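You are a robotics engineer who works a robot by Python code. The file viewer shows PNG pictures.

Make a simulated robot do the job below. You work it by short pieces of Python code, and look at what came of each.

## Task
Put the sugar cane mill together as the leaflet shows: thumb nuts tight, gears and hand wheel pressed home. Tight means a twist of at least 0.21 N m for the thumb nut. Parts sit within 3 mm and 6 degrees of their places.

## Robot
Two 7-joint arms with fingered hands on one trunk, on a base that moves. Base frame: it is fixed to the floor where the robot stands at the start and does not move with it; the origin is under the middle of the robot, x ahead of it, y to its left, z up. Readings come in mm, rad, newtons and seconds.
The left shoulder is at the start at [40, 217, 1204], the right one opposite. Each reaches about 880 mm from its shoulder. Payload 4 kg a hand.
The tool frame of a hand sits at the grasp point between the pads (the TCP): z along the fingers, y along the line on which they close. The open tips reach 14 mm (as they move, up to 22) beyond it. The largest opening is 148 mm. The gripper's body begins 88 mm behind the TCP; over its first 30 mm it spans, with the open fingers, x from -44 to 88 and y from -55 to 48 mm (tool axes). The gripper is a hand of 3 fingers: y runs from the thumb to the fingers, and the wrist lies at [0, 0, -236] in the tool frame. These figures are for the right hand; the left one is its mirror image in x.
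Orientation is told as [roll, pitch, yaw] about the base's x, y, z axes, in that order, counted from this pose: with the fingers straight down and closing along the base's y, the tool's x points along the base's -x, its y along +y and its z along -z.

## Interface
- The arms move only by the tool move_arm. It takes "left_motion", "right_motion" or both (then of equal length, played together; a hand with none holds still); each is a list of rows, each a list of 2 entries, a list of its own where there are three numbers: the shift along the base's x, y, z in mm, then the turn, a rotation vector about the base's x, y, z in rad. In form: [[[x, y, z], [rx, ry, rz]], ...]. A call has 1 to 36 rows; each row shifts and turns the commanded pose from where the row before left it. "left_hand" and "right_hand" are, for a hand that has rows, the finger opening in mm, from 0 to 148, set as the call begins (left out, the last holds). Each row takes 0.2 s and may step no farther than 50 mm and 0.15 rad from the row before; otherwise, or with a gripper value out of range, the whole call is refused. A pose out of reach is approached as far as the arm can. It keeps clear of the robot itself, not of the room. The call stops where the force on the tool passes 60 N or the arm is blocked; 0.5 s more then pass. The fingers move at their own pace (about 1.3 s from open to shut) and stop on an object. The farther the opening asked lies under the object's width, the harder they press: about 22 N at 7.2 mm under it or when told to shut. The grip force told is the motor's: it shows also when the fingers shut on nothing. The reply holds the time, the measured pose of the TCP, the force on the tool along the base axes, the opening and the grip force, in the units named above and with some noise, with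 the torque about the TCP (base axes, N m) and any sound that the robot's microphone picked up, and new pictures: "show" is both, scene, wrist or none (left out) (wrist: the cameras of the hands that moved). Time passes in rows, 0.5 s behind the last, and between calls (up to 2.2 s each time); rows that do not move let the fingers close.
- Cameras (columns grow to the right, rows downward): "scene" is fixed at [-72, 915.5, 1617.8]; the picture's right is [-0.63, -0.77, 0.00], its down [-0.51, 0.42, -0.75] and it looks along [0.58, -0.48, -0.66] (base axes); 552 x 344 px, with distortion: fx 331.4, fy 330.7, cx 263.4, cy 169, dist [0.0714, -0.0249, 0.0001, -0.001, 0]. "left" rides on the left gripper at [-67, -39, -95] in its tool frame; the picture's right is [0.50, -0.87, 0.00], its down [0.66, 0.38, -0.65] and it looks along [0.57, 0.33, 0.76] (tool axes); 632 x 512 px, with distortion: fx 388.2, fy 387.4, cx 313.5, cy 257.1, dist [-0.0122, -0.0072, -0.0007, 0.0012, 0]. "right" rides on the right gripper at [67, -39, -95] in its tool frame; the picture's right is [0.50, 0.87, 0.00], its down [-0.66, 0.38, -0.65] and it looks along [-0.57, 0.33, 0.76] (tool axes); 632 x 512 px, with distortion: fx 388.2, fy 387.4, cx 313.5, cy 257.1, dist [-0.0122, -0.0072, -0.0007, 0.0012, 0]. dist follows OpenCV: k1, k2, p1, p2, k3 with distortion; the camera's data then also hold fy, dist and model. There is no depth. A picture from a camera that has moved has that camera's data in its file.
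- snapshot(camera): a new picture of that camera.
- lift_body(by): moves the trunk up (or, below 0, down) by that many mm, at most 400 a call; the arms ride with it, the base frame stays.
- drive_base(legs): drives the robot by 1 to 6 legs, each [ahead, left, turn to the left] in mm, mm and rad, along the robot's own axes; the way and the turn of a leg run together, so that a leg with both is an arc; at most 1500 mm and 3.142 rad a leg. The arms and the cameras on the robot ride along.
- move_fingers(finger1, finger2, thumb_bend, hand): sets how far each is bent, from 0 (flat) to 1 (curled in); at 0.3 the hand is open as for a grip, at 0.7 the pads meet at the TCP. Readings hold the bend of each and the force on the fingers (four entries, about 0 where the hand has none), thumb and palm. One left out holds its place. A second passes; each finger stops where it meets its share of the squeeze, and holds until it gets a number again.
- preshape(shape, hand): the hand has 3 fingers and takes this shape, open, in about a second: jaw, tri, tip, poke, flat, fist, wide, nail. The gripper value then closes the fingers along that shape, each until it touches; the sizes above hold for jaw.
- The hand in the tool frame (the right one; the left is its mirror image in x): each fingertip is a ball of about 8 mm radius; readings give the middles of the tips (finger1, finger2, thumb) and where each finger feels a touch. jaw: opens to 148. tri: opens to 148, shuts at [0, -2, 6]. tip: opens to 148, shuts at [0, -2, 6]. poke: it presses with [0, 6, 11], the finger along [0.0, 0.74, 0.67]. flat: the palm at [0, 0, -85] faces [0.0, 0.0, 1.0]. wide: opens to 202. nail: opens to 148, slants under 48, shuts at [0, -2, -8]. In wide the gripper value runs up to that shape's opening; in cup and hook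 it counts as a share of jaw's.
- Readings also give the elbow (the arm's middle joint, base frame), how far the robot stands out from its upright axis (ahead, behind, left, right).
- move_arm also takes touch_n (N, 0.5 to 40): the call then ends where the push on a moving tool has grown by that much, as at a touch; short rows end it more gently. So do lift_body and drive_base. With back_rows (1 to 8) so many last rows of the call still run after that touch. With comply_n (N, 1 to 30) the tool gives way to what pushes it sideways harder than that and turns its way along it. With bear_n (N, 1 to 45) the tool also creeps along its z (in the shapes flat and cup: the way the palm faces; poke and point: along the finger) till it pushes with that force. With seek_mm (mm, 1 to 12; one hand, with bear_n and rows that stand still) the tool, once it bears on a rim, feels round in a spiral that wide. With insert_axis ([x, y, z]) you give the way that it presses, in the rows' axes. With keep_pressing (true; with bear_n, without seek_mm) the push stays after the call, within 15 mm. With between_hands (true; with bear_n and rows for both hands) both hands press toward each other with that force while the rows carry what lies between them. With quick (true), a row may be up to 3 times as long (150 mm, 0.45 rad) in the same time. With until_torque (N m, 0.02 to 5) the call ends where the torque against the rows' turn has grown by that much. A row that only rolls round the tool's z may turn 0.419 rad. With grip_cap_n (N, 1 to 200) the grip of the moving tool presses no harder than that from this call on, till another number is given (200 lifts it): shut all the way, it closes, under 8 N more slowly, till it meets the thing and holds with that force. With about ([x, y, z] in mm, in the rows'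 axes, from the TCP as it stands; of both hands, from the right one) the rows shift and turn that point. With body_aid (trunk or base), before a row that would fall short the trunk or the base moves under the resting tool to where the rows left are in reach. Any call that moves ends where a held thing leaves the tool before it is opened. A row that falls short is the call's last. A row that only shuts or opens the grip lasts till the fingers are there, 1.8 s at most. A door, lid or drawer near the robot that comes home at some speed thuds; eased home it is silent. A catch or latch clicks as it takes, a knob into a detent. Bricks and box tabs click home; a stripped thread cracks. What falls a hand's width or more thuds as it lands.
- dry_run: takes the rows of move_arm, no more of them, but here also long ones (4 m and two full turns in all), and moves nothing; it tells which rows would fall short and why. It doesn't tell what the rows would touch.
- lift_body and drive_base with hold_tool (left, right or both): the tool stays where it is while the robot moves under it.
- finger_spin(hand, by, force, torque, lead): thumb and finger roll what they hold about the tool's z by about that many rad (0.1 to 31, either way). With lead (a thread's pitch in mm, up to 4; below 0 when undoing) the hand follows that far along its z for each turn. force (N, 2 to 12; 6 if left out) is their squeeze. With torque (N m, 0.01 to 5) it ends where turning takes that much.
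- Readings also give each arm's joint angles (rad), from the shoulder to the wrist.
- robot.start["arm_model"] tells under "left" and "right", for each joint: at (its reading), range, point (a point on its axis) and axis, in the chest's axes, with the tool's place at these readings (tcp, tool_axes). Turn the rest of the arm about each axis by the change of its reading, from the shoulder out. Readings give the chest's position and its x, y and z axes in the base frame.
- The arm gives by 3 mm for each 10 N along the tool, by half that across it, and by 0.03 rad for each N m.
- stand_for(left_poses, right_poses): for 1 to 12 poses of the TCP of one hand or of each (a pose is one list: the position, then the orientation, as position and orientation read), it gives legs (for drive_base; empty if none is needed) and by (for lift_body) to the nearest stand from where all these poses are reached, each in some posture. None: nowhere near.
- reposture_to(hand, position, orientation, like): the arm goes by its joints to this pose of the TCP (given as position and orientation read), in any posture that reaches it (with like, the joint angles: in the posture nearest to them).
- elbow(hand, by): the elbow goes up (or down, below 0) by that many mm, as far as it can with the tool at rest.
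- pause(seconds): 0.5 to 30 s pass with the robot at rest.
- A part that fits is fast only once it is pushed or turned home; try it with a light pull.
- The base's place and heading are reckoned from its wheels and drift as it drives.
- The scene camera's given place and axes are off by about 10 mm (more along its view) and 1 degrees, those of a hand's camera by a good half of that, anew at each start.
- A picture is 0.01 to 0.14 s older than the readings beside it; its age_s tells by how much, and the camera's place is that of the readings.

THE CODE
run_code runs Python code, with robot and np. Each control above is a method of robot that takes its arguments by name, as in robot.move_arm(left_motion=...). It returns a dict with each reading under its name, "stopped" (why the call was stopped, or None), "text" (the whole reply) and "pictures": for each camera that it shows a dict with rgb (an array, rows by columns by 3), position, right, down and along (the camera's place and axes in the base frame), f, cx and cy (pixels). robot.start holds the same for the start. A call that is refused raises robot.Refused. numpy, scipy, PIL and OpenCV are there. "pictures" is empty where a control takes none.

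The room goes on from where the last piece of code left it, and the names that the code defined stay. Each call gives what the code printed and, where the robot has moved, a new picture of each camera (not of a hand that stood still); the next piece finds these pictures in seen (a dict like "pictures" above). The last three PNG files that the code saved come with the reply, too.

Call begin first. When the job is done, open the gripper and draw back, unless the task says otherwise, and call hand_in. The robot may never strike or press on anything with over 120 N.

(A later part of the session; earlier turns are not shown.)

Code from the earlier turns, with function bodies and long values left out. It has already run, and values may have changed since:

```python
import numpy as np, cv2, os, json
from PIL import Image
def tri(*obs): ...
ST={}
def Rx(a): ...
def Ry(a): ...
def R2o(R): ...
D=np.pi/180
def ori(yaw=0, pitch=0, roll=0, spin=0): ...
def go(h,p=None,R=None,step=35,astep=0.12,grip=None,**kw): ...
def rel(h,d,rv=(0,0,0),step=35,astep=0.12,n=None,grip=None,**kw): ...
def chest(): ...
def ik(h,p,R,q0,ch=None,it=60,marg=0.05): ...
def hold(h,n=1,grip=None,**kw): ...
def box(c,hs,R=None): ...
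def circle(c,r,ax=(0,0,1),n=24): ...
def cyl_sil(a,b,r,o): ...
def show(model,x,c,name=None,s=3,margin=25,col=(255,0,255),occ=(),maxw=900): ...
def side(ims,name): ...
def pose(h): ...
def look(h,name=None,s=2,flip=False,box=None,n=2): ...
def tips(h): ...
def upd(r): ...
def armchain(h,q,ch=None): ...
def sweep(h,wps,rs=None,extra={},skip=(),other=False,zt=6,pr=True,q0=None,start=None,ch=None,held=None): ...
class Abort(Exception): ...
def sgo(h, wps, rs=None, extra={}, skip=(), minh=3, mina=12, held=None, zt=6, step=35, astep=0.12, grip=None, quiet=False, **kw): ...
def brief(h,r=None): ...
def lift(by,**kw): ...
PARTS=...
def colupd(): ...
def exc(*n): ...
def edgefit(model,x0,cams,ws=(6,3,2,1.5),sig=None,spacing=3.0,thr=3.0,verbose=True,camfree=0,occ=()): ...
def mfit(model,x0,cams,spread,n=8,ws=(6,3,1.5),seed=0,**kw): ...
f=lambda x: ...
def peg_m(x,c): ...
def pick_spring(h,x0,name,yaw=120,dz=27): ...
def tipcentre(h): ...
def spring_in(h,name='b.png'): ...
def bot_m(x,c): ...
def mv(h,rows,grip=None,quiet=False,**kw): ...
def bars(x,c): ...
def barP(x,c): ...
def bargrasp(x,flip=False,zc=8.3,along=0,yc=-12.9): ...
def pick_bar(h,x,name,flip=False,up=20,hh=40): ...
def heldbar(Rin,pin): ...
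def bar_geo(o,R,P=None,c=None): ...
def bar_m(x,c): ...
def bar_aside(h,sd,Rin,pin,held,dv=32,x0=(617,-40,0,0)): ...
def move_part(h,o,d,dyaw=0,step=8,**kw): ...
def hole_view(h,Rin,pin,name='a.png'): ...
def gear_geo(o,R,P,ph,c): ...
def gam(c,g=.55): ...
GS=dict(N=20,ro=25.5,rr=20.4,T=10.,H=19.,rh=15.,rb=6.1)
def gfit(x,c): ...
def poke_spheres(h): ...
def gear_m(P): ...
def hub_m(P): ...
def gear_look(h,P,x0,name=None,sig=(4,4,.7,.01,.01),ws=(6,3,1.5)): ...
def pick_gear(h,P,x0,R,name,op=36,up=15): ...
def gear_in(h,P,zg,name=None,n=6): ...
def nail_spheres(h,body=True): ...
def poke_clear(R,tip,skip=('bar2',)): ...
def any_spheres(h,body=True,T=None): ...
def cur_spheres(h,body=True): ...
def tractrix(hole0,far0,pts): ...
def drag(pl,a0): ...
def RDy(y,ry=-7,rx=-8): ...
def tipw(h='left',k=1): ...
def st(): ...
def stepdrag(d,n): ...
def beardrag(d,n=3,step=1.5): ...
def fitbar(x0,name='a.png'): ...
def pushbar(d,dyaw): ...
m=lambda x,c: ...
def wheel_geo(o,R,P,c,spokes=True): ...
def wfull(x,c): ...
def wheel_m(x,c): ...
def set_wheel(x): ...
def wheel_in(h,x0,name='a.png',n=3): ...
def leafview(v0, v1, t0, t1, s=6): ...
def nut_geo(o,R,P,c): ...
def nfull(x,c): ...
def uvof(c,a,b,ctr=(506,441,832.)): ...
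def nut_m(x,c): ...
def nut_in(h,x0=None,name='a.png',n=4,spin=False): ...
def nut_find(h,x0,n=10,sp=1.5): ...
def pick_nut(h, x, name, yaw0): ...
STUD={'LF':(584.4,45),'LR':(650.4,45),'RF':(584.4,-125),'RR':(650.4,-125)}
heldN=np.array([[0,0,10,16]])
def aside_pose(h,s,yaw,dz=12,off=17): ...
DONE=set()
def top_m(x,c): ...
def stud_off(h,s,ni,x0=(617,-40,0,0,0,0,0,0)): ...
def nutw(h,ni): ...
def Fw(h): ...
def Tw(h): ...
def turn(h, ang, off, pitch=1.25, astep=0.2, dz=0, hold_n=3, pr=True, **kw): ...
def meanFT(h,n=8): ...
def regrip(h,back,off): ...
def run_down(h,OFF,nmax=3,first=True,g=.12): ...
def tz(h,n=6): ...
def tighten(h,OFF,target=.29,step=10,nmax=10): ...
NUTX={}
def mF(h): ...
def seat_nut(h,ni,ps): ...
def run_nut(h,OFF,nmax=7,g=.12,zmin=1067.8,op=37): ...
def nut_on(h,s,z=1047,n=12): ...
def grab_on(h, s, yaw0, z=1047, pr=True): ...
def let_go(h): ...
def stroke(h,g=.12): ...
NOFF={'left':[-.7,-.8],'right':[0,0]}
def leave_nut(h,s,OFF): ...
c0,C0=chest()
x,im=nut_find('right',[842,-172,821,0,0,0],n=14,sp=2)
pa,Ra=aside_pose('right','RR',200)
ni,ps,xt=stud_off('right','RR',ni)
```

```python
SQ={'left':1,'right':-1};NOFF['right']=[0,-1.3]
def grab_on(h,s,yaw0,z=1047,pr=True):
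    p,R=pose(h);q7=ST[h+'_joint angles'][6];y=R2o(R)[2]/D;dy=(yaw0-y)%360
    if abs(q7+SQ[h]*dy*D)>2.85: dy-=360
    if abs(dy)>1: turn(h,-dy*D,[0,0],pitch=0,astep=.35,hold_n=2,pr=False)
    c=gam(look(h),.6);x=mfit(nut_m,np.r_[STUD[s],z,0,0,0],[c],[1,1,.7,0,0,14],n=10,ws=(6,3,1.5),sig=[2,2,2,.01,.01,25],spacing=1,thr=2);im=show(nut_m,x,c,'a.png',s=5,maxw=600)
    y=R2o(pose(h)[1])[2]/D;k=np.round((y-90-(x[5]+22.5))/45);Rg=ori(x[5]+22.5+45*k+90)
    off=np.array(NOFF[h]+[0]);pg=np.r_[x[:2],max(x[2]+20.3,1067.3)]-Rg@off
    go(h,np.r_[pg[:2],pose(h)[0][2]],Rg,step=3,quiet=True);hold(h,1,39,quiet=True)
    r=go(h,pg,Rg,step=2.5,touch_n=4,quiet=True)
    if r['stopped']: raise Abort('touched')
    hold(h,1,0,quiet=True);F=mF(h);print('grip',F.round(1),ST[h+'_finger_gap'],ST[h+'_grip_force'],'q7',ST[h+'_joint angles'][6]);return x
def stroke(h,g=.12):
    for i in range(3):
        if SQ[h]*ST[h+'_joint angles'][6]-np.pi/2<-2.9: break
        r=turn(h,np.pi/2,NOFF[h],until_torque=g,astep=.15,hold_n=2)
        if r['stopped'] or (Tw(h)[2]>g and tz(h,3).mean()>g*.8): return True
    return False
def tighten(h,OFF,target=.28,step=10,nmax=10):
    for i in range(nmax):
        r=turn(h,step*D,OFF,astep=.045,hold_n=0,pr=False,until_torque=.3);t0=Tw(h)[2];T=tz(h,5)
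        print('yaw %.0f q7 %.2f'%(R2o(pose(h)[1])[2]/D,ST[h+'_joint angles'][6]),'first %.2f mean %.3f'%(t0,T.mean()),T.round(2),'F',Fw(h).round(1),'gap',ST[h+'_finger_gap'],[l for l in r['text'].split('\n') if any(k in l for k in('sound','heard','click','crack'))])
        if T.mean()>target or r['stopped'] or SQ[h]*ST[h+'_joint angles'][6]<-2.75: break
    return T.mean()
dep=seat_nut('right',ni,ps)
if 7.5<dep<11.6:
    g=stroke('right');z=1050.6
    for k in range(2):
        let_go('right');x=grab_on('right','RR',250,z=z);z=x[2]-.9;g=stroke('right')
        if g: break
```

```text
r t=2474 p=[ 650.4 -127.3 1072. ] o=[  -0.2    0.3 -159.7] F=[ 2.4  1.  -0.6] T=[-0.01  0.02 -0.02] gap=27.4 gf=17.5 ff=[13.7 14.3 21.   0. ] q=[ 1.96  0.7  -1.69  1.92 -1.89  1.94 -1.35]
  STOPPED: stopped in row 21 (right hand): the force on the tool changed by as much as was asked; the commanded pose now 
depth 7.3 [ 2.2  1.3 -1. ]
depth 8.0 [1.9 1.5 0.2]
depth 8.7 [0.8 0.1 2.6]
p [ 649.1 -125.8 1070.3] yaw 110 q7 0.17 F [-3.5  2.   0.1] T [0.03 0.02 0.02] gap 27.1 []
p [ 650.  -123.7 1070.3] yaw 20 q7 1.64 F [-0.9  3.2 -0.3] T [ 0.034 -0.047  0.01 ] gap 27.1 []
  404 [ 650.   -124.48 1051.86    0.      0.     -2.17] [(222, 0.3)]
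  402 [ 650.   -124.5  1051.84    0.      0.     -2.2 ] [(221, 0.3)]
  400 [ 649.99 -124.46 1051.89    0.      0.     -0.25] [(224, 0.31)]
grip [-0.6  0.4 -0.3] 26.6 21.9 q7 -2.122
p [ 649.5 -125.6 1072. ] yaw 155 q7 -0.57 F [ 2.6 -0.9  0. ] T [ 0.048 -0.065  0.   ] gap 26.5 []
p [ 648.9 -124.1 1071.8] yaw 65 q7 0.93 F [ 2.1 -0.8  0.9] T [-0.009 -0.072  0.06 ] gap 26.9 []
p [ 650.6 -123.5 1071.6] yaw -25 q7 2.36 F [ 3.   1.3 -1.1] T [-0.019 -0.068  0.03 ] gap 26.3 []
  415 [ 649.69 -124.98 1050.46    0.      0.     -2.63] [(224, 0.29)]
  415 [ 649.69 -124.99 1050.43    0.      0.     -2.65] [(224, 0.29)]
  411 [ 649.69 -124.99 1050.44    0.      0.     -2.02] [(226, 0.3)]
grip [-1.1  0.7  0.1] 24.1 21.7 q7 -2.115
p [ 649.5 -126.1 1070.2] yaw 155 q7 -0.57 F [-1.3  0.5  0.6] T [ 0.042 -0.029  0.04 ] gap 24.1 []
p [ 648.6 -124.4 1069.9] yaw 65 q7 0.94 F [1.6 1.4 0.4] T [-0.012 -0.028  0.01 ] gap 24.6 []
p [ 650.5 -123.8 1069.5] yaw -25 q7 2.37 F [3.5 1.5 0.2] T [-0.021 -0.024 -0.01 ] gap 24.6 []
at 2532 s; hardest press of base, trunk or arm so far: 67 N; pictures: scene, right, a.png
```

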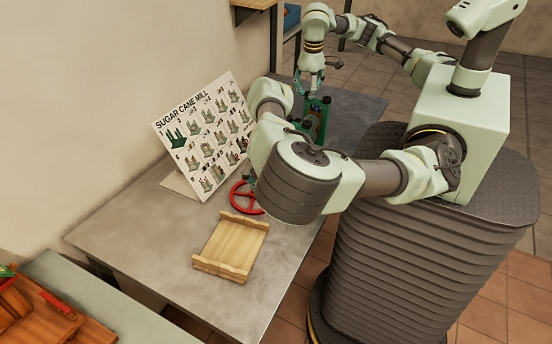

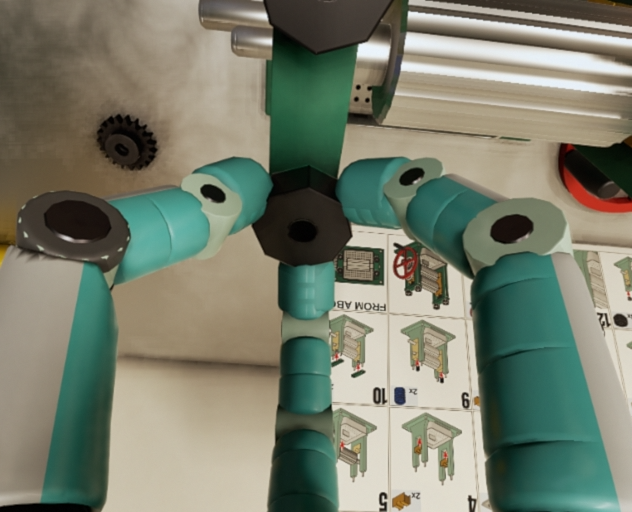

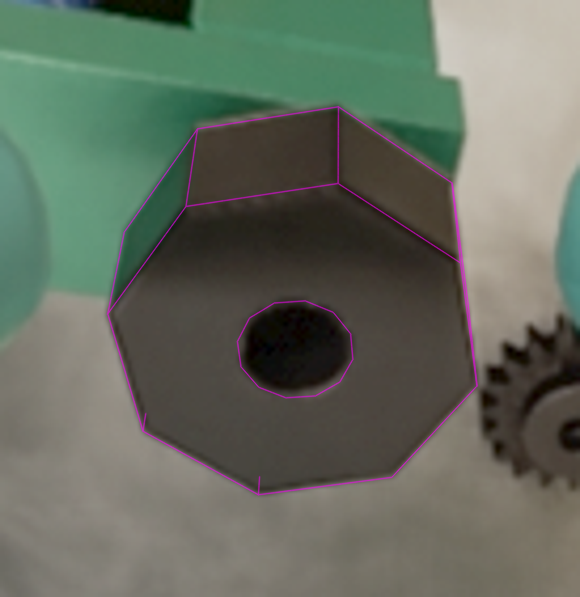

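```python
for k in range(5):
    let_go('right');x=grab_on('right','RR',250,z=z);z=x[2]-.9;g=stroke('right')
    if g: print('guard');break
```

```text
431 [ 650.08 -124.31 1049.15    0.      0.     -2.14] [(224, 0.27)]
  423 [ 650.08 -124.33 1049.12    0.      0.     -2.16] [(224, 0.28)]
  419 [ 650.07 -124.31 1049.14    0.      0.     -2.18] [(222, 0.28)]
grip [-0.4  0.3  0.1] 27.6 17.9 q7 -2.117
p [ 649.4 -125.3 1069.6] yaw 155 q7 -0.56 F [ 2.7 -3.7  1.3] T [ 0.064 -0.028  0.02 ] gap 27.3 []
p [ 648.6 -123.6 1069.3] yaw 65 q7 0.94 F [ 0.1 -2.7 -0.2] T [-0.015 -0.059 -0.06 ] gap 27.3 []
p [ 650.6 -123.2 1069.2] yaw -25 q7 2.35 F [-0.3 -1.   0.1] T [-0.059  0.015 -0.01 ] gap 27.3 []
  429 [ 649.65 -125.15 1048.33    0.      0.     -2.57] [(223, 0.27)]
  417 [ 649.66 -125.16 1048.3     0.      0.     -2.52] [(225, 0.29)]
  395 [ 649.62 -125.11 1048.37    0.      0.     -0.55] [(229, 0.33)]
grip [-1.7  0.5  0.3] 26.3 21.8 q7 -2.108
p [ 649.3 -126.2 1068.2] yaw 155 q7 -0.57 F [ 1.2  2.  -0.4] T [ 0.096 -0.031  0.04 ] gap 26.6 []
p [ 648.6 -124.5 1067.8] yaw 65 q7 0.94 F [1.  2.4 0.2] T [-0.013 -0.081  0.   ] gap 26.6 []
p [ 650.4 -123.8 1067.7] yaw -25 q7 2.37 F [ 3.1  3.4 -0.4] T [-0.047 -0.034  0.03 ] gap 26.6 []
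  424 [ 649.87 -124.78 1047.6     0.      0.     -1.18] [(229, 0.29)]
  420 [ 649.86 -124.81 1047.54    0.      0.     -1.39] [(227, 0.29)]
  415 [ 649.87 -124.76 1047.62    0.      0.     -2.22] [(228, 0.3)]
grip [-1.7  0.4 -1.9] 25.8 22.5 q7 -2.133
p [ 649.3 -126.1 1067.6] yaw 156 q7 -0.59 F [ 0.3  2.4 -0.6] T [ 0.051 -0.033  0.01 ] gap 25.8 []
p [ 648.9 -124.3 1067.1] yaw 66 q7 0.93 F [-0.9  2.7 -2.8] T [ 0.016 -0.039  0.03 ] gap 25.7 []
r t=2602 p=[ 650.8 -123.1 1066.8] o=[-0.2 -0.1  9.2] F=[2.4 1.6 0.4] T=[-0.01  0.03  0.13] gap=25.8 gf=21.7 ff=[18.1 19.4 25.1  0. ] q=[ 1.71  0.68 -1.34  1.91 -2.21  2.31  1.84]
  STOPPED: stopped in row 8 (right hand): the torque grew by the amount asked; the commanded pose is now the measured one
p [ 650.8 -123.1 1066.8] yaw 9 q7 1.83 F [2.  1.1 0.1] T [-0.033  0.025  0.06 ] gap 25.8 []
guard
at 2603 s; hardest press of base, trunk or arm so far: 67 N; pictures: scene, right, a.png
```

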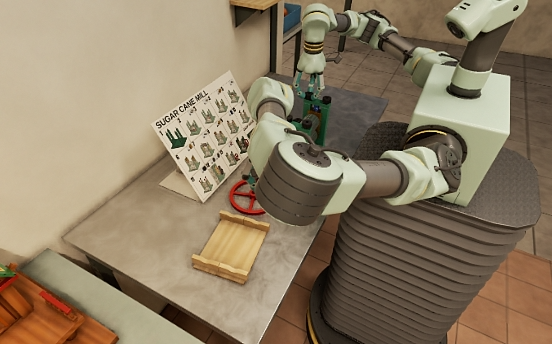

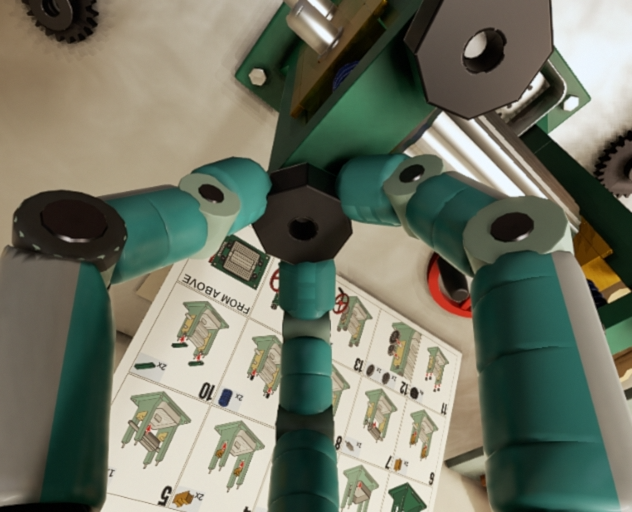

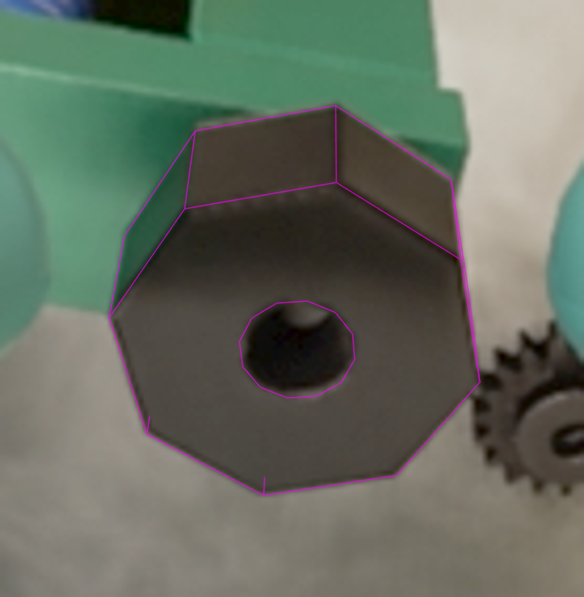

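```python
T=tighten('right',NOFF['right'],nmax=4)
if T>.275: NUTX['RR']=leave_nut('right','RR',NOFF['right']);brief('right')
```

```text
yaw 0 q7 1.98 first 0.26 mean 0.244 [0.27 0.25 0.25 0.22 0.23] F [1.  0.5 0.2] gap 25.5 []
yaw -10 q7 2.14 first 0.33 mean 0.290 [0.28 0.27 0.3  0.31 0.29] F [2.4 0.5 0.3] gap 25.6 []
zero -0.008
  423 [ 650.82 -124.61 1046.73    0.      0.    -72.22] [(220, 0.27)]
  404 [ 650.78 -124.62 1046.79    0.      0.    -72.11] [(222, 0.3)]
  382 [ 650.62 -124.63 1046.98    0.      0.    -74.57] [(218, 0.32)]
r t=2620 p=[ 650.9 -123.  1113.5] o=[-0.2  0.  -8.8] F=[-0.5 -0.4  0.5] T=[-0.01 -0.01  0.  ] gap=44.0 gf=0.0 ff=[0.  0.1 0.  0. ] q=[ 1.79  0.65 -1.32  1.84 -2.22  2.43  2.05]
at 2620 s; hardest press of base, trunk or arm so far: 67 N; pictures: scene, right, a.png
```

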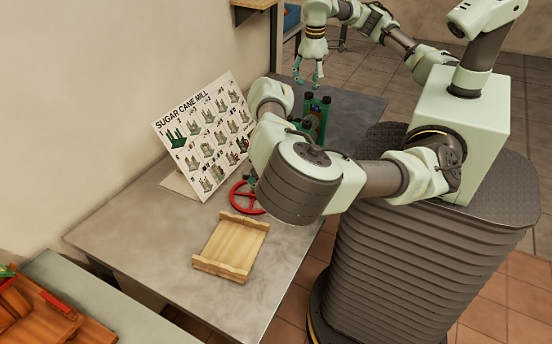

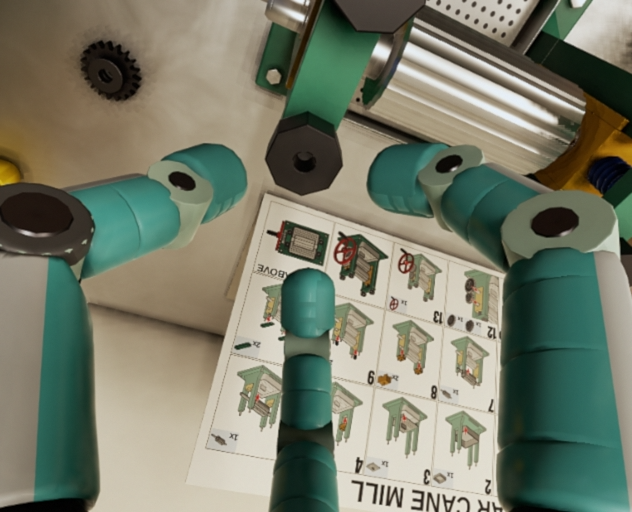

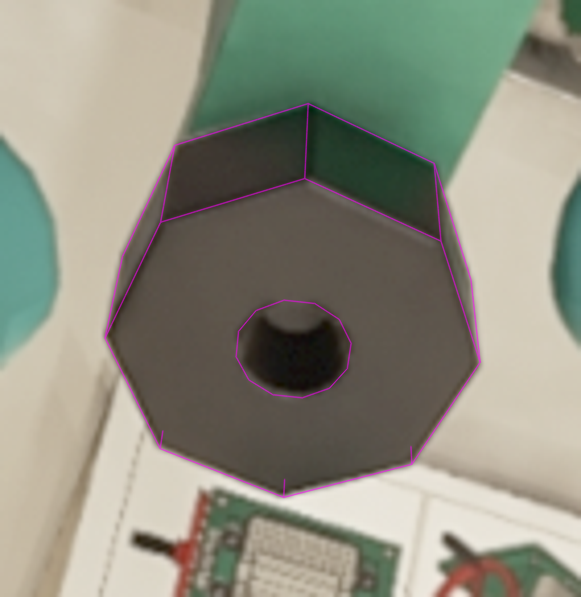

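```python
DONE.discard('RF');sgo('right',[([584.4,-125,1112],ori(20))],step=10,quiet=True);rel('right',[0,0,-27],step=5,touch_n=4,quiet=True)
x=grab_on('right','RF',60,z=1046.3);print('angle before',x[5]%45,'first time',NUTX['RF'][5]%45)
T=tighten('right',NOFF['right'],target=.27,step=3,nmax=7)
xx=leave_nut('right','RF',NOFF['right']);print('angle after',xx[5]%45)
```

```text
345 [ 583.94 -124.53 1046.41    0.      0.     -1.45] [(224, 0.4)]
  307 [ 583.79 -125.09 1047.34    0.      0.     -0.93] [(224, 0.48)]
  288 [ 584.53 -125.71 1047.76    0.      0.     38.3 ] [(213, 0.49)]
grip [ 1.9 -0.2 -0. ] 25.8 22.3 q7 1.112
angle before 43.548597294072096 first time 40.931862740304254
yaw 63 q7 1.16 first 0.15 mean 0.102 [0.08 0.06 0.11 0.14 0.12] F [ 1.1  1.7 -0.8] gap 25.9 []
yaw 61 q7 1.20 first 0.26 mean 0.270 [0.27 0.24 0.25 0.3  0.29] F [0.2 3.7 0.6] gap 27.1 []
yaw 57 q7 1.25 first 0.30 mean 0.300 [0.27 0.28 0.3  0.32 0.33] F [ 1.3  2.5 -0.3] gap 27.4 []
zero 0.028
  384 [ 584.59 -125.08 1046.45    0.      0.     -8.36] [(223, 0.33)]
  381 [ 584.36 -125.47 1047.17    0.      0.     -7.97] [(217, 0.32)]
  369 [ 584.6  -125.16 1046.56    0.      0.     -8.54] [(225, 0.36)]
angle after 36.64221404643997
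at 2651 s; hardest press of base, trunk or arm so far: 67 N; pictures: scene, right, a.png
```

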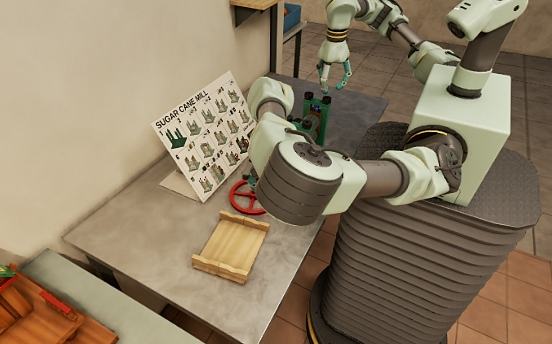

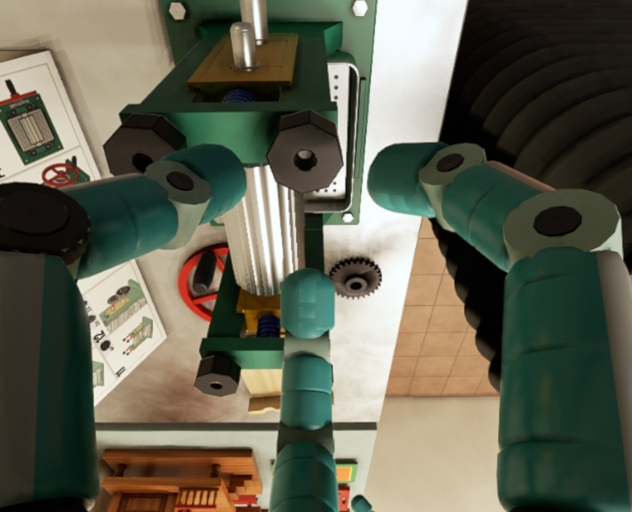

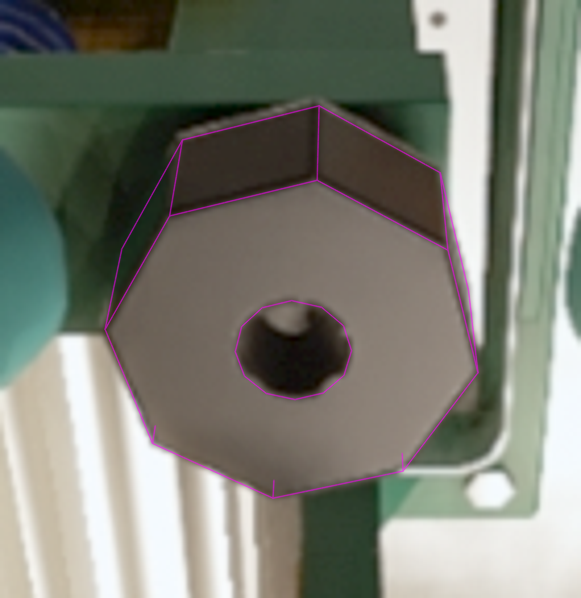

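```python
sgo('right',[([600,-200,1130],ori(40)),([640,-340,1080],ori(20))],extra=PARTS,step=25)
def RH(yaw): return Rx(np.pi/2)@ori(yaw)
c0,C0=chest();print(c0)
for dv in(0,90):
 for dz in(0,-100):
  ch=(c0+[0,dv,dz],C0)
  for z,yaws in((983,(60,-60)),(924.5,(0,-120))):
    for yaw in yaws:
        q=ik('right',*pose('right'),ST['right_joint angles'],ch)[0];p,R=pose('right')
        import io,contextlib
        with contextlib.redirect_stdout(io.StringIO()): a=sweep('right',[([617,-300,z+20],RH(yaw)),([617,-230,z],RH(yaw)),([617,-150,z],RH(yaw))],rs=(24,24,24),zt=-8,extra=PARTS,q0=q,ch=ch,skip=('rlo','rup','blocks'))
        q,e1,e2=ik('right',[617,-150,z],RH(yaw),sweep.q,ch);print(dv,dz,z,yaw,a[:2],q.round(2),round(e1,1),armchain('right',q,ch)[0][3].round())
```

```text
r t=2655 p=[ 639.9 -340.1 1079.8] o=[ 0.1  0.2 20.2] F=[-0.1 -0.2  1.1] T=[-0.01 -0.01 -0.03] gap=45.8 gf=0.0 ff=[0.1 0.  0.1 0. ] q=[ 1.92  1.14 -1.59  1.79 -2.21  2.31  1.05]
[ 203.082   49.964 1179.8  ]
0 0 983 60 (14.5, 100.0) [ 0.98  1.18 -1.42  1.68 -0.41  1.25 -0.24] 0.0 [ 383. -494. 1090.]
0 0 983 -60 (14.5, 100.0) [ 0.91  1.17 -1.32  1.68 -0.46  1.26  1.89] 0.0 [ 379. -493. 1081.]
0 0 924.5 0 (14.5, 41.5) [ 0.83  1.1  -1.36  1.55 -0.48  1.32  0.69] 0.0 [ 388. -479. 1055.]
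0 0 924.5 -120 (14.5, 41.5) [ 0.72  1.08 -1.19  1.55 -0.57  1.34  2.86] 0.0 [ 379. -477. 1039.]
0 -100 983 60 (14.5, 100.0) [ 1.11  1.26 -1.31  1.83 -0.42  1.19  0.04] 0.0 [ 369. -507. 1025.]
0 -100 983 -60 (14.5, 100.0) [ 0.99  1.25 -1.15  1.83 -0.48  1.2   2.19] 0.0 [ 366. -506. 1012.]
0 -100 924.5 0 (14.5, 41.5) [ 0.96  1.21 -1.28  1.75 -0.46  1.23  0.96] 0.0 [ 373. -500.  997.]
0 -100 924.5 -120 (14.5, 41.5) [ 1.6   1.18 -2.14  1.75 -0.11  1.25  2.7 ] 0.0 [ 404. -496. 1068.]
90 0 983 60 (14.5, 100.0) [ 1.12  1.24 -1.62  1.45 -0.47  1.63 -0.46] 0.0 [ 372. -414. 1115.]
90 0 983 -60 (14.5, 99.9) [ 1.43  1.21 -2.06  1.45 -0.33  1.64  1.49] 0.0 [ 390. -411. 1144.]
90 0 924.5 0 (14.5, 41.4) [ 0.94  1.15 -1.51  1.31 -0.54  1.7   0.48] 0.0 [ 383. -399. 1077.]
90 0 924.5 -120 (14.5, 41.5) [ 0.94  1.15 -1.51  1.31 -0.54  1.7   2.57] 0.0 [ 383. -400. 1077.]
90 -100 983 60 (14.5, 100.0) [ 1.3   1.34 -1.55  1.59 -0.47  1.57 -0.18] 0.0 [ 349. -427. 1051.]
90 -100 983 -60 (14.5, 99.9) [ 2.05  1.23 -2.57  1.59 -0.19  1.62  1.58] 0.0 [ 376. -416. 1121.]
90 -100 924.5 0 (14.5, 41.4) [ 1.14  1.29 -1.52  1.52 -0.49  1.6   0.72] 0.0 [ 359. -421. 1027.]
90 -100 924.5 -120 (14.5, 41.5) [ 1.45  1.28 -1.94  1.52 -0.37  1.6   2.69] 0.0 [ 371. -419. 1053.]
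at 2655 s; hardest press of base, trunk or arm so far: 67 N; pictures: scene, right
```

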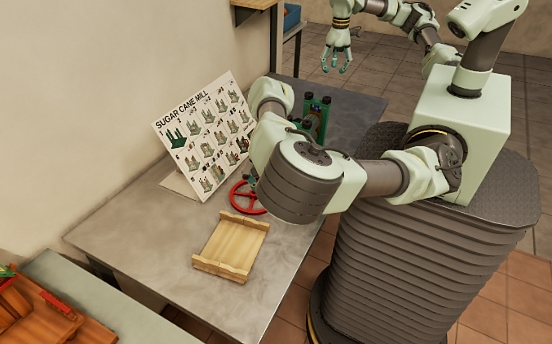

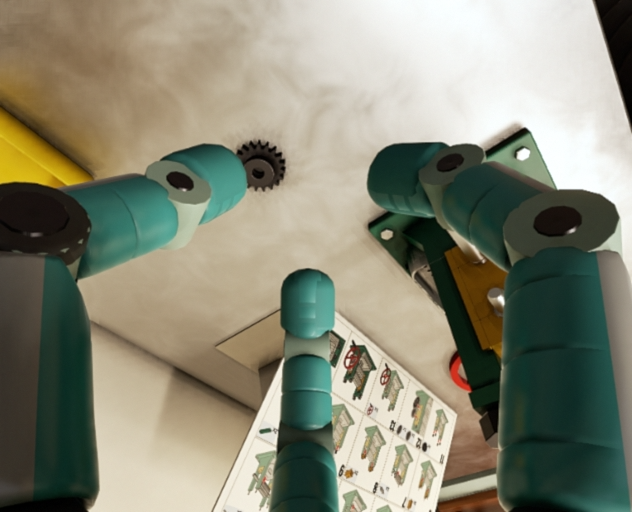

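```python
hold('right',1,130,quiet=True);hold('right',4,quiet=True)
csh=[]
for p,yaw in[([617,-235,975],-60),([617,-235,960],-115),([617,-235,965],10)]:
    wps=[([630,-320,1020],Rx(45*D)@ori(-20)),([617,-290,990],RH(yaw))] if not csh else []
    sgo('right',wps+[(p,RH(yaw))],extra=PARTS,step=15);hold('right',3,quiet=True);csh.append(look('right','abc'[len(csh)]+'.png',s=1.6))
```

```text
r t=2662 p=[ 617.  -234.5  975.3] o=[90.1 60.   0.1] F=[ 0.1 -0.2  0.3] T=[-0.01  0.02 -0.01] gap=130.0 gf=0.1 ff=[0. 0. 0. 0.] q=[ 0.9   1.24 -1.32  1.46 -0.56  1.61  1.71]
r t=2665 p=[ 616.9 -234.9  960.4] o=[-90.   64.7 179.8] F=[-0.2 -0.6  0.3] T=[-0.01 -0.01  0.01] gap=130.0 gf=0.0 ff=[0.  0.  0.1 0. ] q=[ 0.98  1.22 -1.48  1.43 -0.52  1.63  2.59]
r t=2670 p=[ 616.9 -234.9  965. ] o=[ 89.8 -10.3  -0.3] F=[-0.4 -0.1 -0.1] T=[ 0.02 -0.03 -0.01] gap=130.0 gf=0.1 ff=[0.  0.1 0.  0. ] q=[ 0.7   1.2  -1.07  1.44 -0.67  1.64  0.54]
at 2671 s; hardest press of base, trunk or arm so far: 67 N; pictures: scene, right, a.png, b.png, c.png
```

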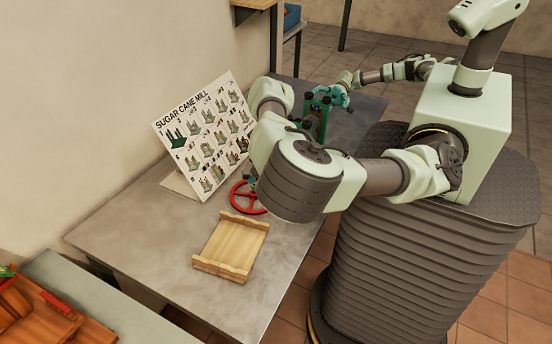

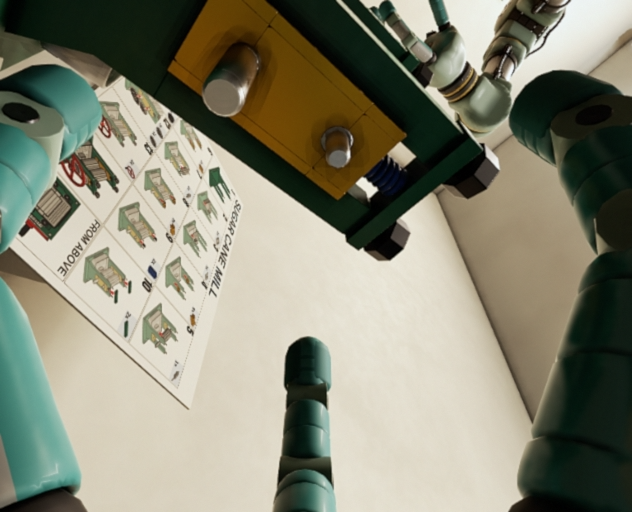

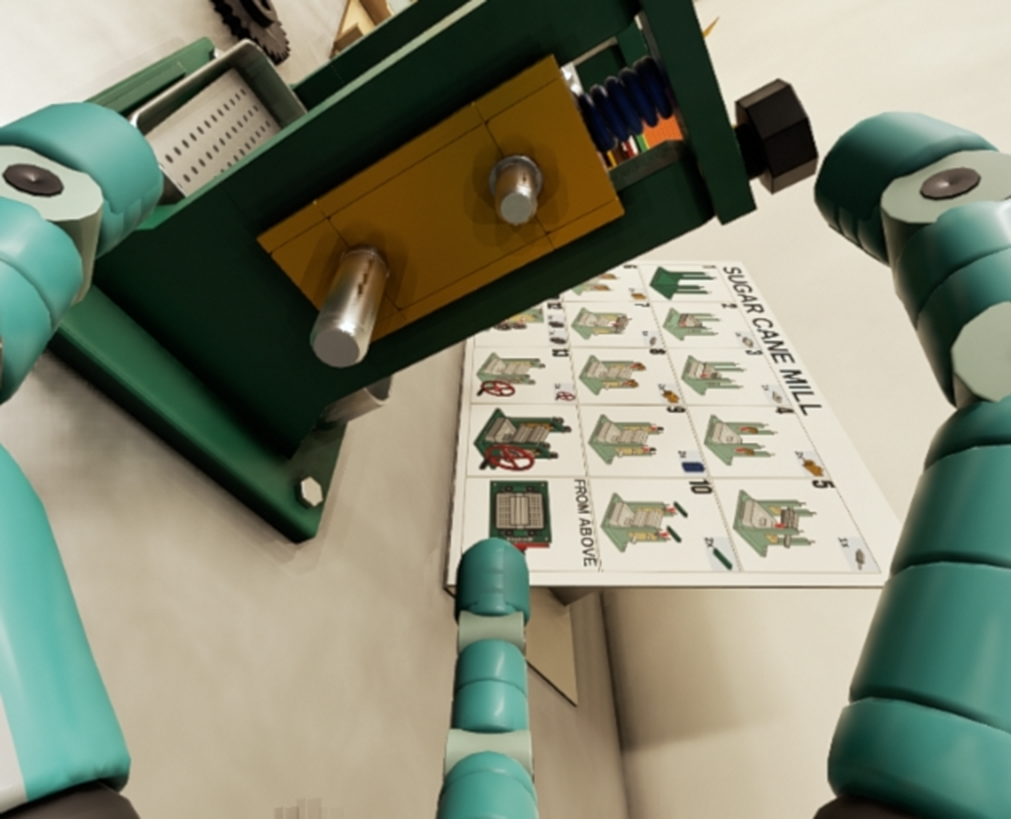

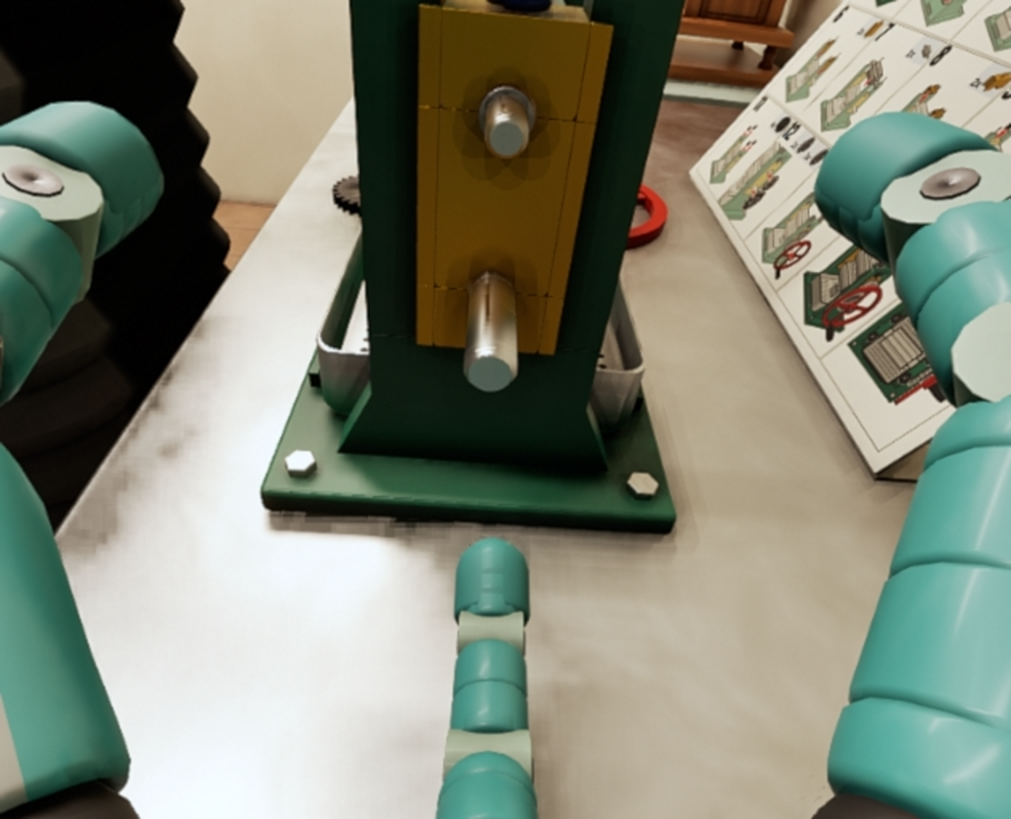

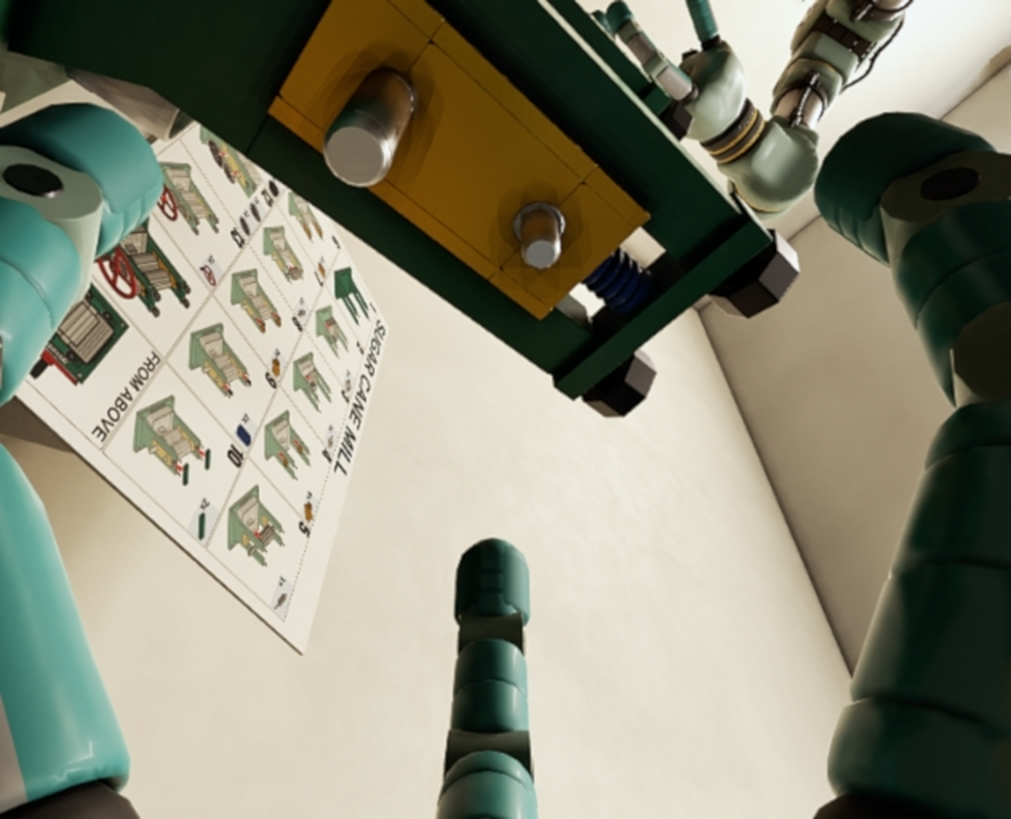

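```python
s=1/1.6
up=tri((csh[0],(516*s,209*s)),(csh[1],(508*s,139*s)),(csh[2],(541*s,252*s)));lo=tri((csh[0],(338*s,344*s)),(csh[1],(490*s,372*s)),(csh[2],(356*s,155*s)));print(up,lo)
print(tri((csh[0],(257*s,238*s)),(csh[1],(417*s,345*s))),tri((csh[0],(623*s,213*s)),(csh[1],(612*s,26*s)),(csh[2],(541*s,319*s))),tri((csh[0],(553*s,55*s)),(csh[1],(420*s,7*s)),(csh[2],(649*s,217*s))),tri((csh[1],(555*s,354*s)),(csh[2],(270*s,112*s))))
SP=dict(bu=617.4,bv=-138.4,bw=23.7,b0=907.,b1=1004.,uu=617.4,uv=-159.,uz=983.,ur=5.8,ue=4.7,lu=617.4,lv=-184.,lz=924.5,lr=8.,le=6.7)
SP.update(uu=up[0][0],uv=up[0][1],uz=up[0][2],lu=lo[0][0],lv=lo[0][1],lz=lo[0][2])
def shaft_geo(P,c,d=np.zeros(3),which='UL'):
    f=lambda a,b,z:np.array([a,b,z])+d
    q=[f(P['bu']+a*P['bw'],P['bv'],z) for a,z in((-1,P['b0']),(1,P['b0']),(1,P['b1']),(-1,P['b1']))];sg=[[q[i],q[(i+1)%4]] for i in range(4)];oc=[]
    for k,w in(('u','U'),('l','L')):
        if w not in which: continue
        e=f(P[k+'u'],P[k+'v'],P[k+'z']);L=P['bv']-P[k+'v']
        sg+=2*(circle(e,P[k+'e'],(0,1,0),n=14)+cyl_sil(e+[0,2.5,0],e+[0,L-4,0],P[k+'r'],c['position']))
        oc+=[box(e+[0,L/2+1,0],[P[k+'r']*.9,L/2-1,P[k+'r']*.37],Ry(t*D)) for t in(0,45,90,135)]
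    return sg,oc
sk=list(SP)
xs=edgefit(lambda x,c:shaft_geo(dict(zip(sk,x)),c),list(SP.values()),csh,ws=(6,3,2,1.5),sig=[3,2,2,4,4,2,2,2,1,1,2,2,2,1,1],spacing=1,thr=2,camfree=.4)
SP=dict(zip(sk,map(float,xs)));print({k:round(v,2) for k,v in SP.items()})
def shaft_m(x,c): return shaft_geo(SP,c,np.array(x[:3]))
side([show(shaft_m,[0,0,0],c,s=3,maxw=560) for c in csh[:2]],'a.png')
```

```text
(array([ 617.894, -162.173,  982.092]), array([0.414, 0.71 , 1.065])) (array([ 618.587, -187.687,  924.525]), array([0.255, 0.503, 0.366]))
(array([ 593.114, -140.97 ,  898.9  ]), array([0.24, 0.24])) (array([ 643.022, -142.986, 1007.144]), array([0.36 , 0.525, 0.746])) (array([ 592.798, -142.348, 1007.055]), array([0.275, 0.64 , 0.546])) (array([ 643.951, -142.073,  900.845]), array([0.979, 0.979]))
fit [ 615.34 -141.49   23.11  908.57 1006.95  617.7  -162.75  982.2     5.97    4.64  618.7  -188.53  924.1     7.88    6.65] n/med px [(337, 0.3), (344, 0.27), (348, 0.38)]
cam shifts [[0.1, 0.6, 0.2], [-0.3, -0.3, 0.2], [0.3, -0.1, -0.5]]
{'bu': 615.34, 'bv': -141.49, 'bw': 23.11, 'b0': 908.57, 'b1': 1006.95, 'uu': 617.7, 'uv': -162.75, 'uz': 982.2, 'ur': 5.97, 'ue': 4.64, 'lu': 618.7, 'lv': -188.53, 'lz': 924.1, 'lr': 7.88, 'le': 6.65}
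at 2671 s; hardest press of base, trunk or arm so far: 67 N; pictures: a.png
```

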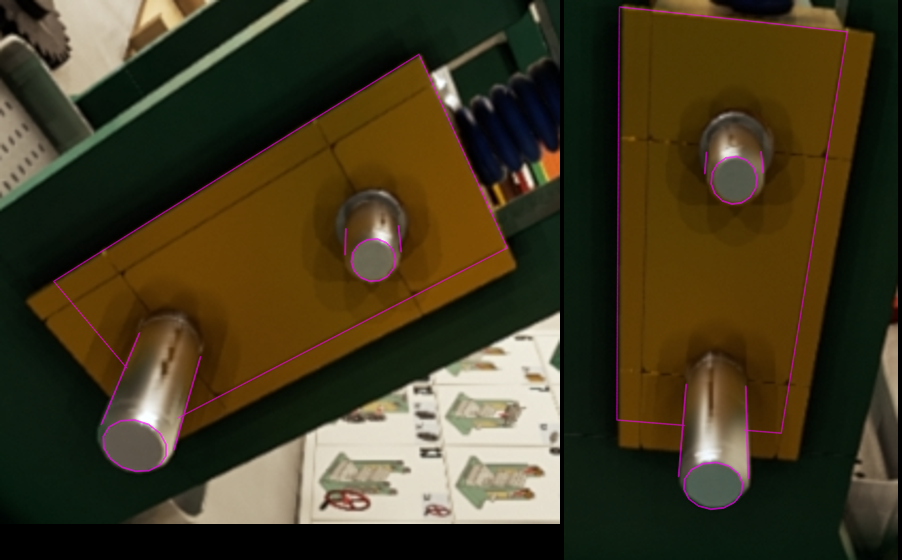

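```python
SP.update(bu=618.2,bw=25.2,bv=-142.2,b0=899.8,b1=1007.)
xs=edgefit(lambda x,c:shaft_geo(dict(zip(sk,x)),c),list(SP.values()),csh,ws=(3,2,1.5),sig=[2,2,1,2,2,2,2,2,1,1,2,2,2,1,1],spacing=1,thr=2,camfree=.4)
SP=dict(zip(sk,map(float,xs)));print({k:round(v,2) for k,v in SP.items()})
side([show(shaft_m,[0,0,0],c,s=3,maxw=560) for c in csh[:2]],'a.png')
```

```text
fit [ 617.97 -142.33   25.82  899.96 1007.52  617.56 -163.35  982.27    5.96    4.63  618.58 -188.88  924.28    7.86    6.59] n/med px [(349, 0.27), (347, 0.23), (350, 0.32)]
cam shifts [[0.2, 0.7, 0.1], [-0.4, -0.3, 0.1], [0.3, -0.3, -0.3]]
{'bu': 617.97, 'bv': -142.33, 'bw': 25.82, 'b0': 899.96, 'b1': 1007.52, 'uu': 617.56, 'uv': -163.35, 'uz': 982.27, 'ur': 5.96, 'ue': 4.63, 'lu': 618.58, 'lv': -188.88, 'lz': 924.28, 'lr': 7.86, 'le': 6.59}
at 2671 s; hardest press of base, trunk or arm so far: 67 N; pictures: a.png
```

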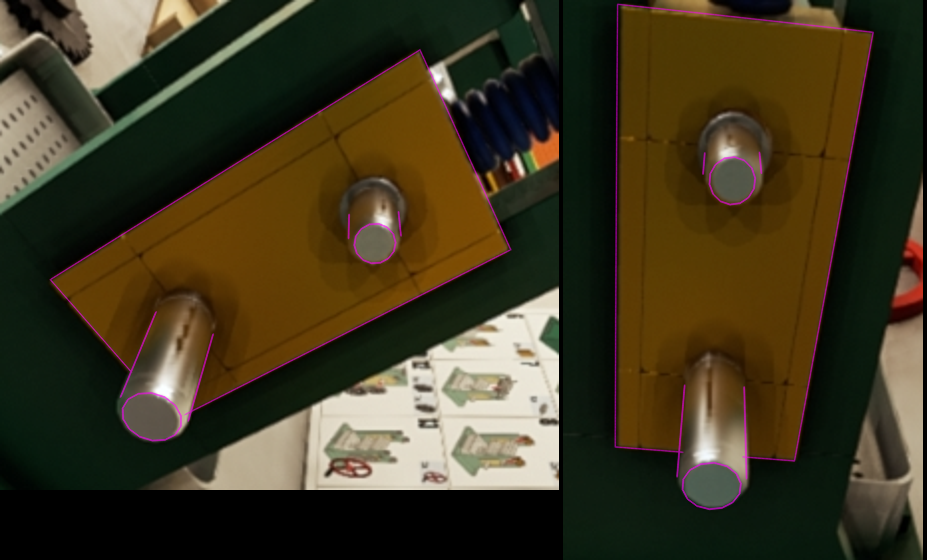

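```python
sgo('right',[([617,-290,990],RH(-10)),([650,-320,1020],Rx(45*D)@ori(-30)),([720,-300,960],ori(-50)),([746.6,-289.8,900],ori(-60))],extra=PARTS,step=20)
upd(robot.preshape(shape='nail',hand='right'));hold('right',1,38,quiet=True);hold('right',5,quiet=True);tips('right')
sgo('right',[([746.6,-289.8,862],ori(-60))],extra=PARTS,step=10,quiet=True);hold('right',2,quiet=True)
xg,c,im=gear_look('right',GS,[746.6,-289.8,821,0,0],'a.png');print(tipcentre('right'))
```

```text
r t=2676 p=[ 746.9 -289.6  900. ] o=[ -0.1   0.3 -60.1] F=[-0.2 -0.5  0.1] T=[0.04 0.04 0.01] gap=130.0 gf=0.0 ff=[0. 0. 0. 0.] q=[ 1.43  0.87 -1.47  1.47 -2.26  1.88  2.62]
  tips r [27.4 26.5 26.8] z [-8.2 -8.  -7.1] bend [0.64, 0.64, 0.53] {}
fit [ 747.63 -289.65  821.36    0.      0.  ] n/med px [(92, 0.48)]
[0.516 0.113]
at 2682 s; hardest press of base, trunk or arm so far: 67 N; pictures: scene, right, a.png
```

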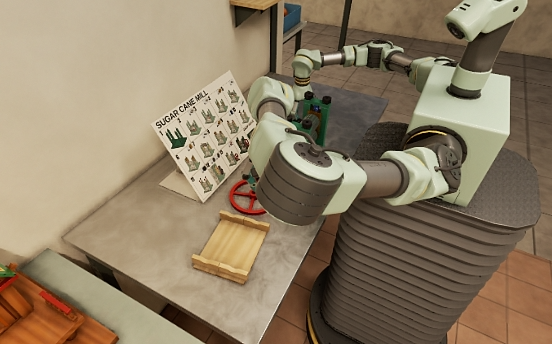

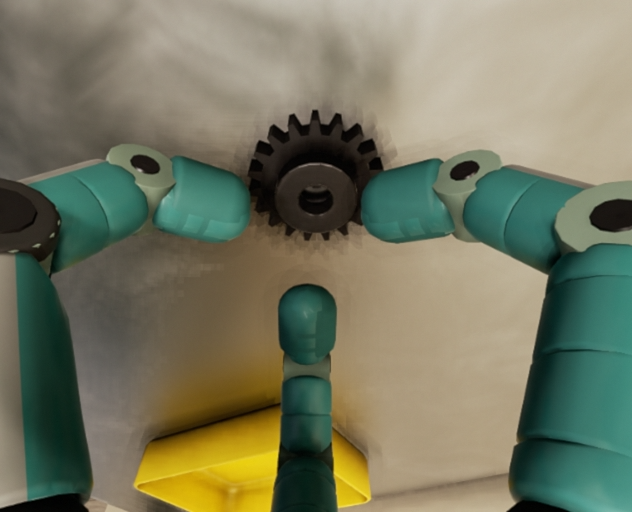

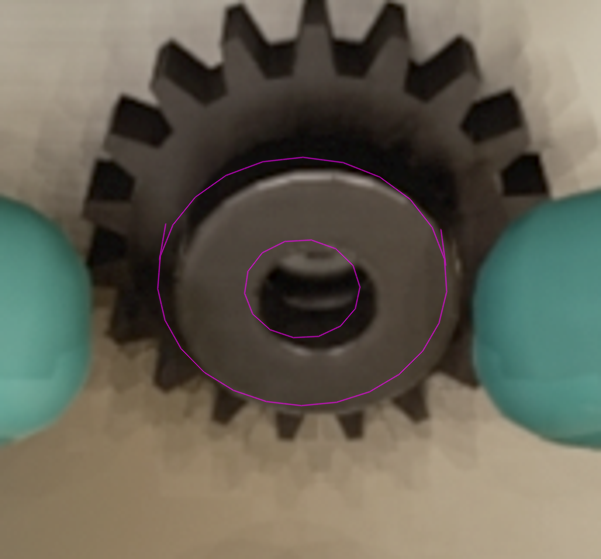

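```python
def gear_find(h,P,x0,c=None,sp=2,name='a.png',n=8):
    c=c or gam(look(h),.7);x=mfit(hub_m(P),x0[:5],[c],[sp,sp,0,0,0],n=n,ws=(7,4,2,1.5),sig=(5,5,.7,.01,.01),spacing=1,thr=2)
    pit=360/P['N'];out=[]
    for ph in np.arange(0,pit,pit/4):
        xx=edgefit(gear_m(P),np.r_[x,ph],[c],ws=(3,1.5),sig=(1,1,.7,.01,.01,5),spacing=1,thr=2,verbose=False);a,b=edgefit.stat[0];out.append((a/(b+.25),xx))
    out.sort(key=lambda a:-a[0]);x=out[0][1];print([(round(o[0]),o[1].round(1).tolist()) for o in out[:2]])
    im=show(gear_m(P),x,c,name,s=4,margin=15,maxw=700);return x,im
xg,im=gear_find('right',GS,[746.6,-289.8,821,0,0],c)
```

```text
196 [ 749.51 -288.79  821.64    0.      0.  ] [(110, 0.31)]
  186 [ 749.52 -288.81  821.59    0.      0.  ] [(110, 0.34)]
  111 [ 745.88 -291.33  821.24    0.      0.  ] [(83, 0.5)]
[(686, [749.2, -288.7, 822.1, 0.0, 0.0, -0.1]), (594, [749.4, -288.7, 821.8, 0.0, 0.0, 5.3])]
at 2682 s; hardest press of base, trunk or arm so far: 67 N; pictures: a.png
```

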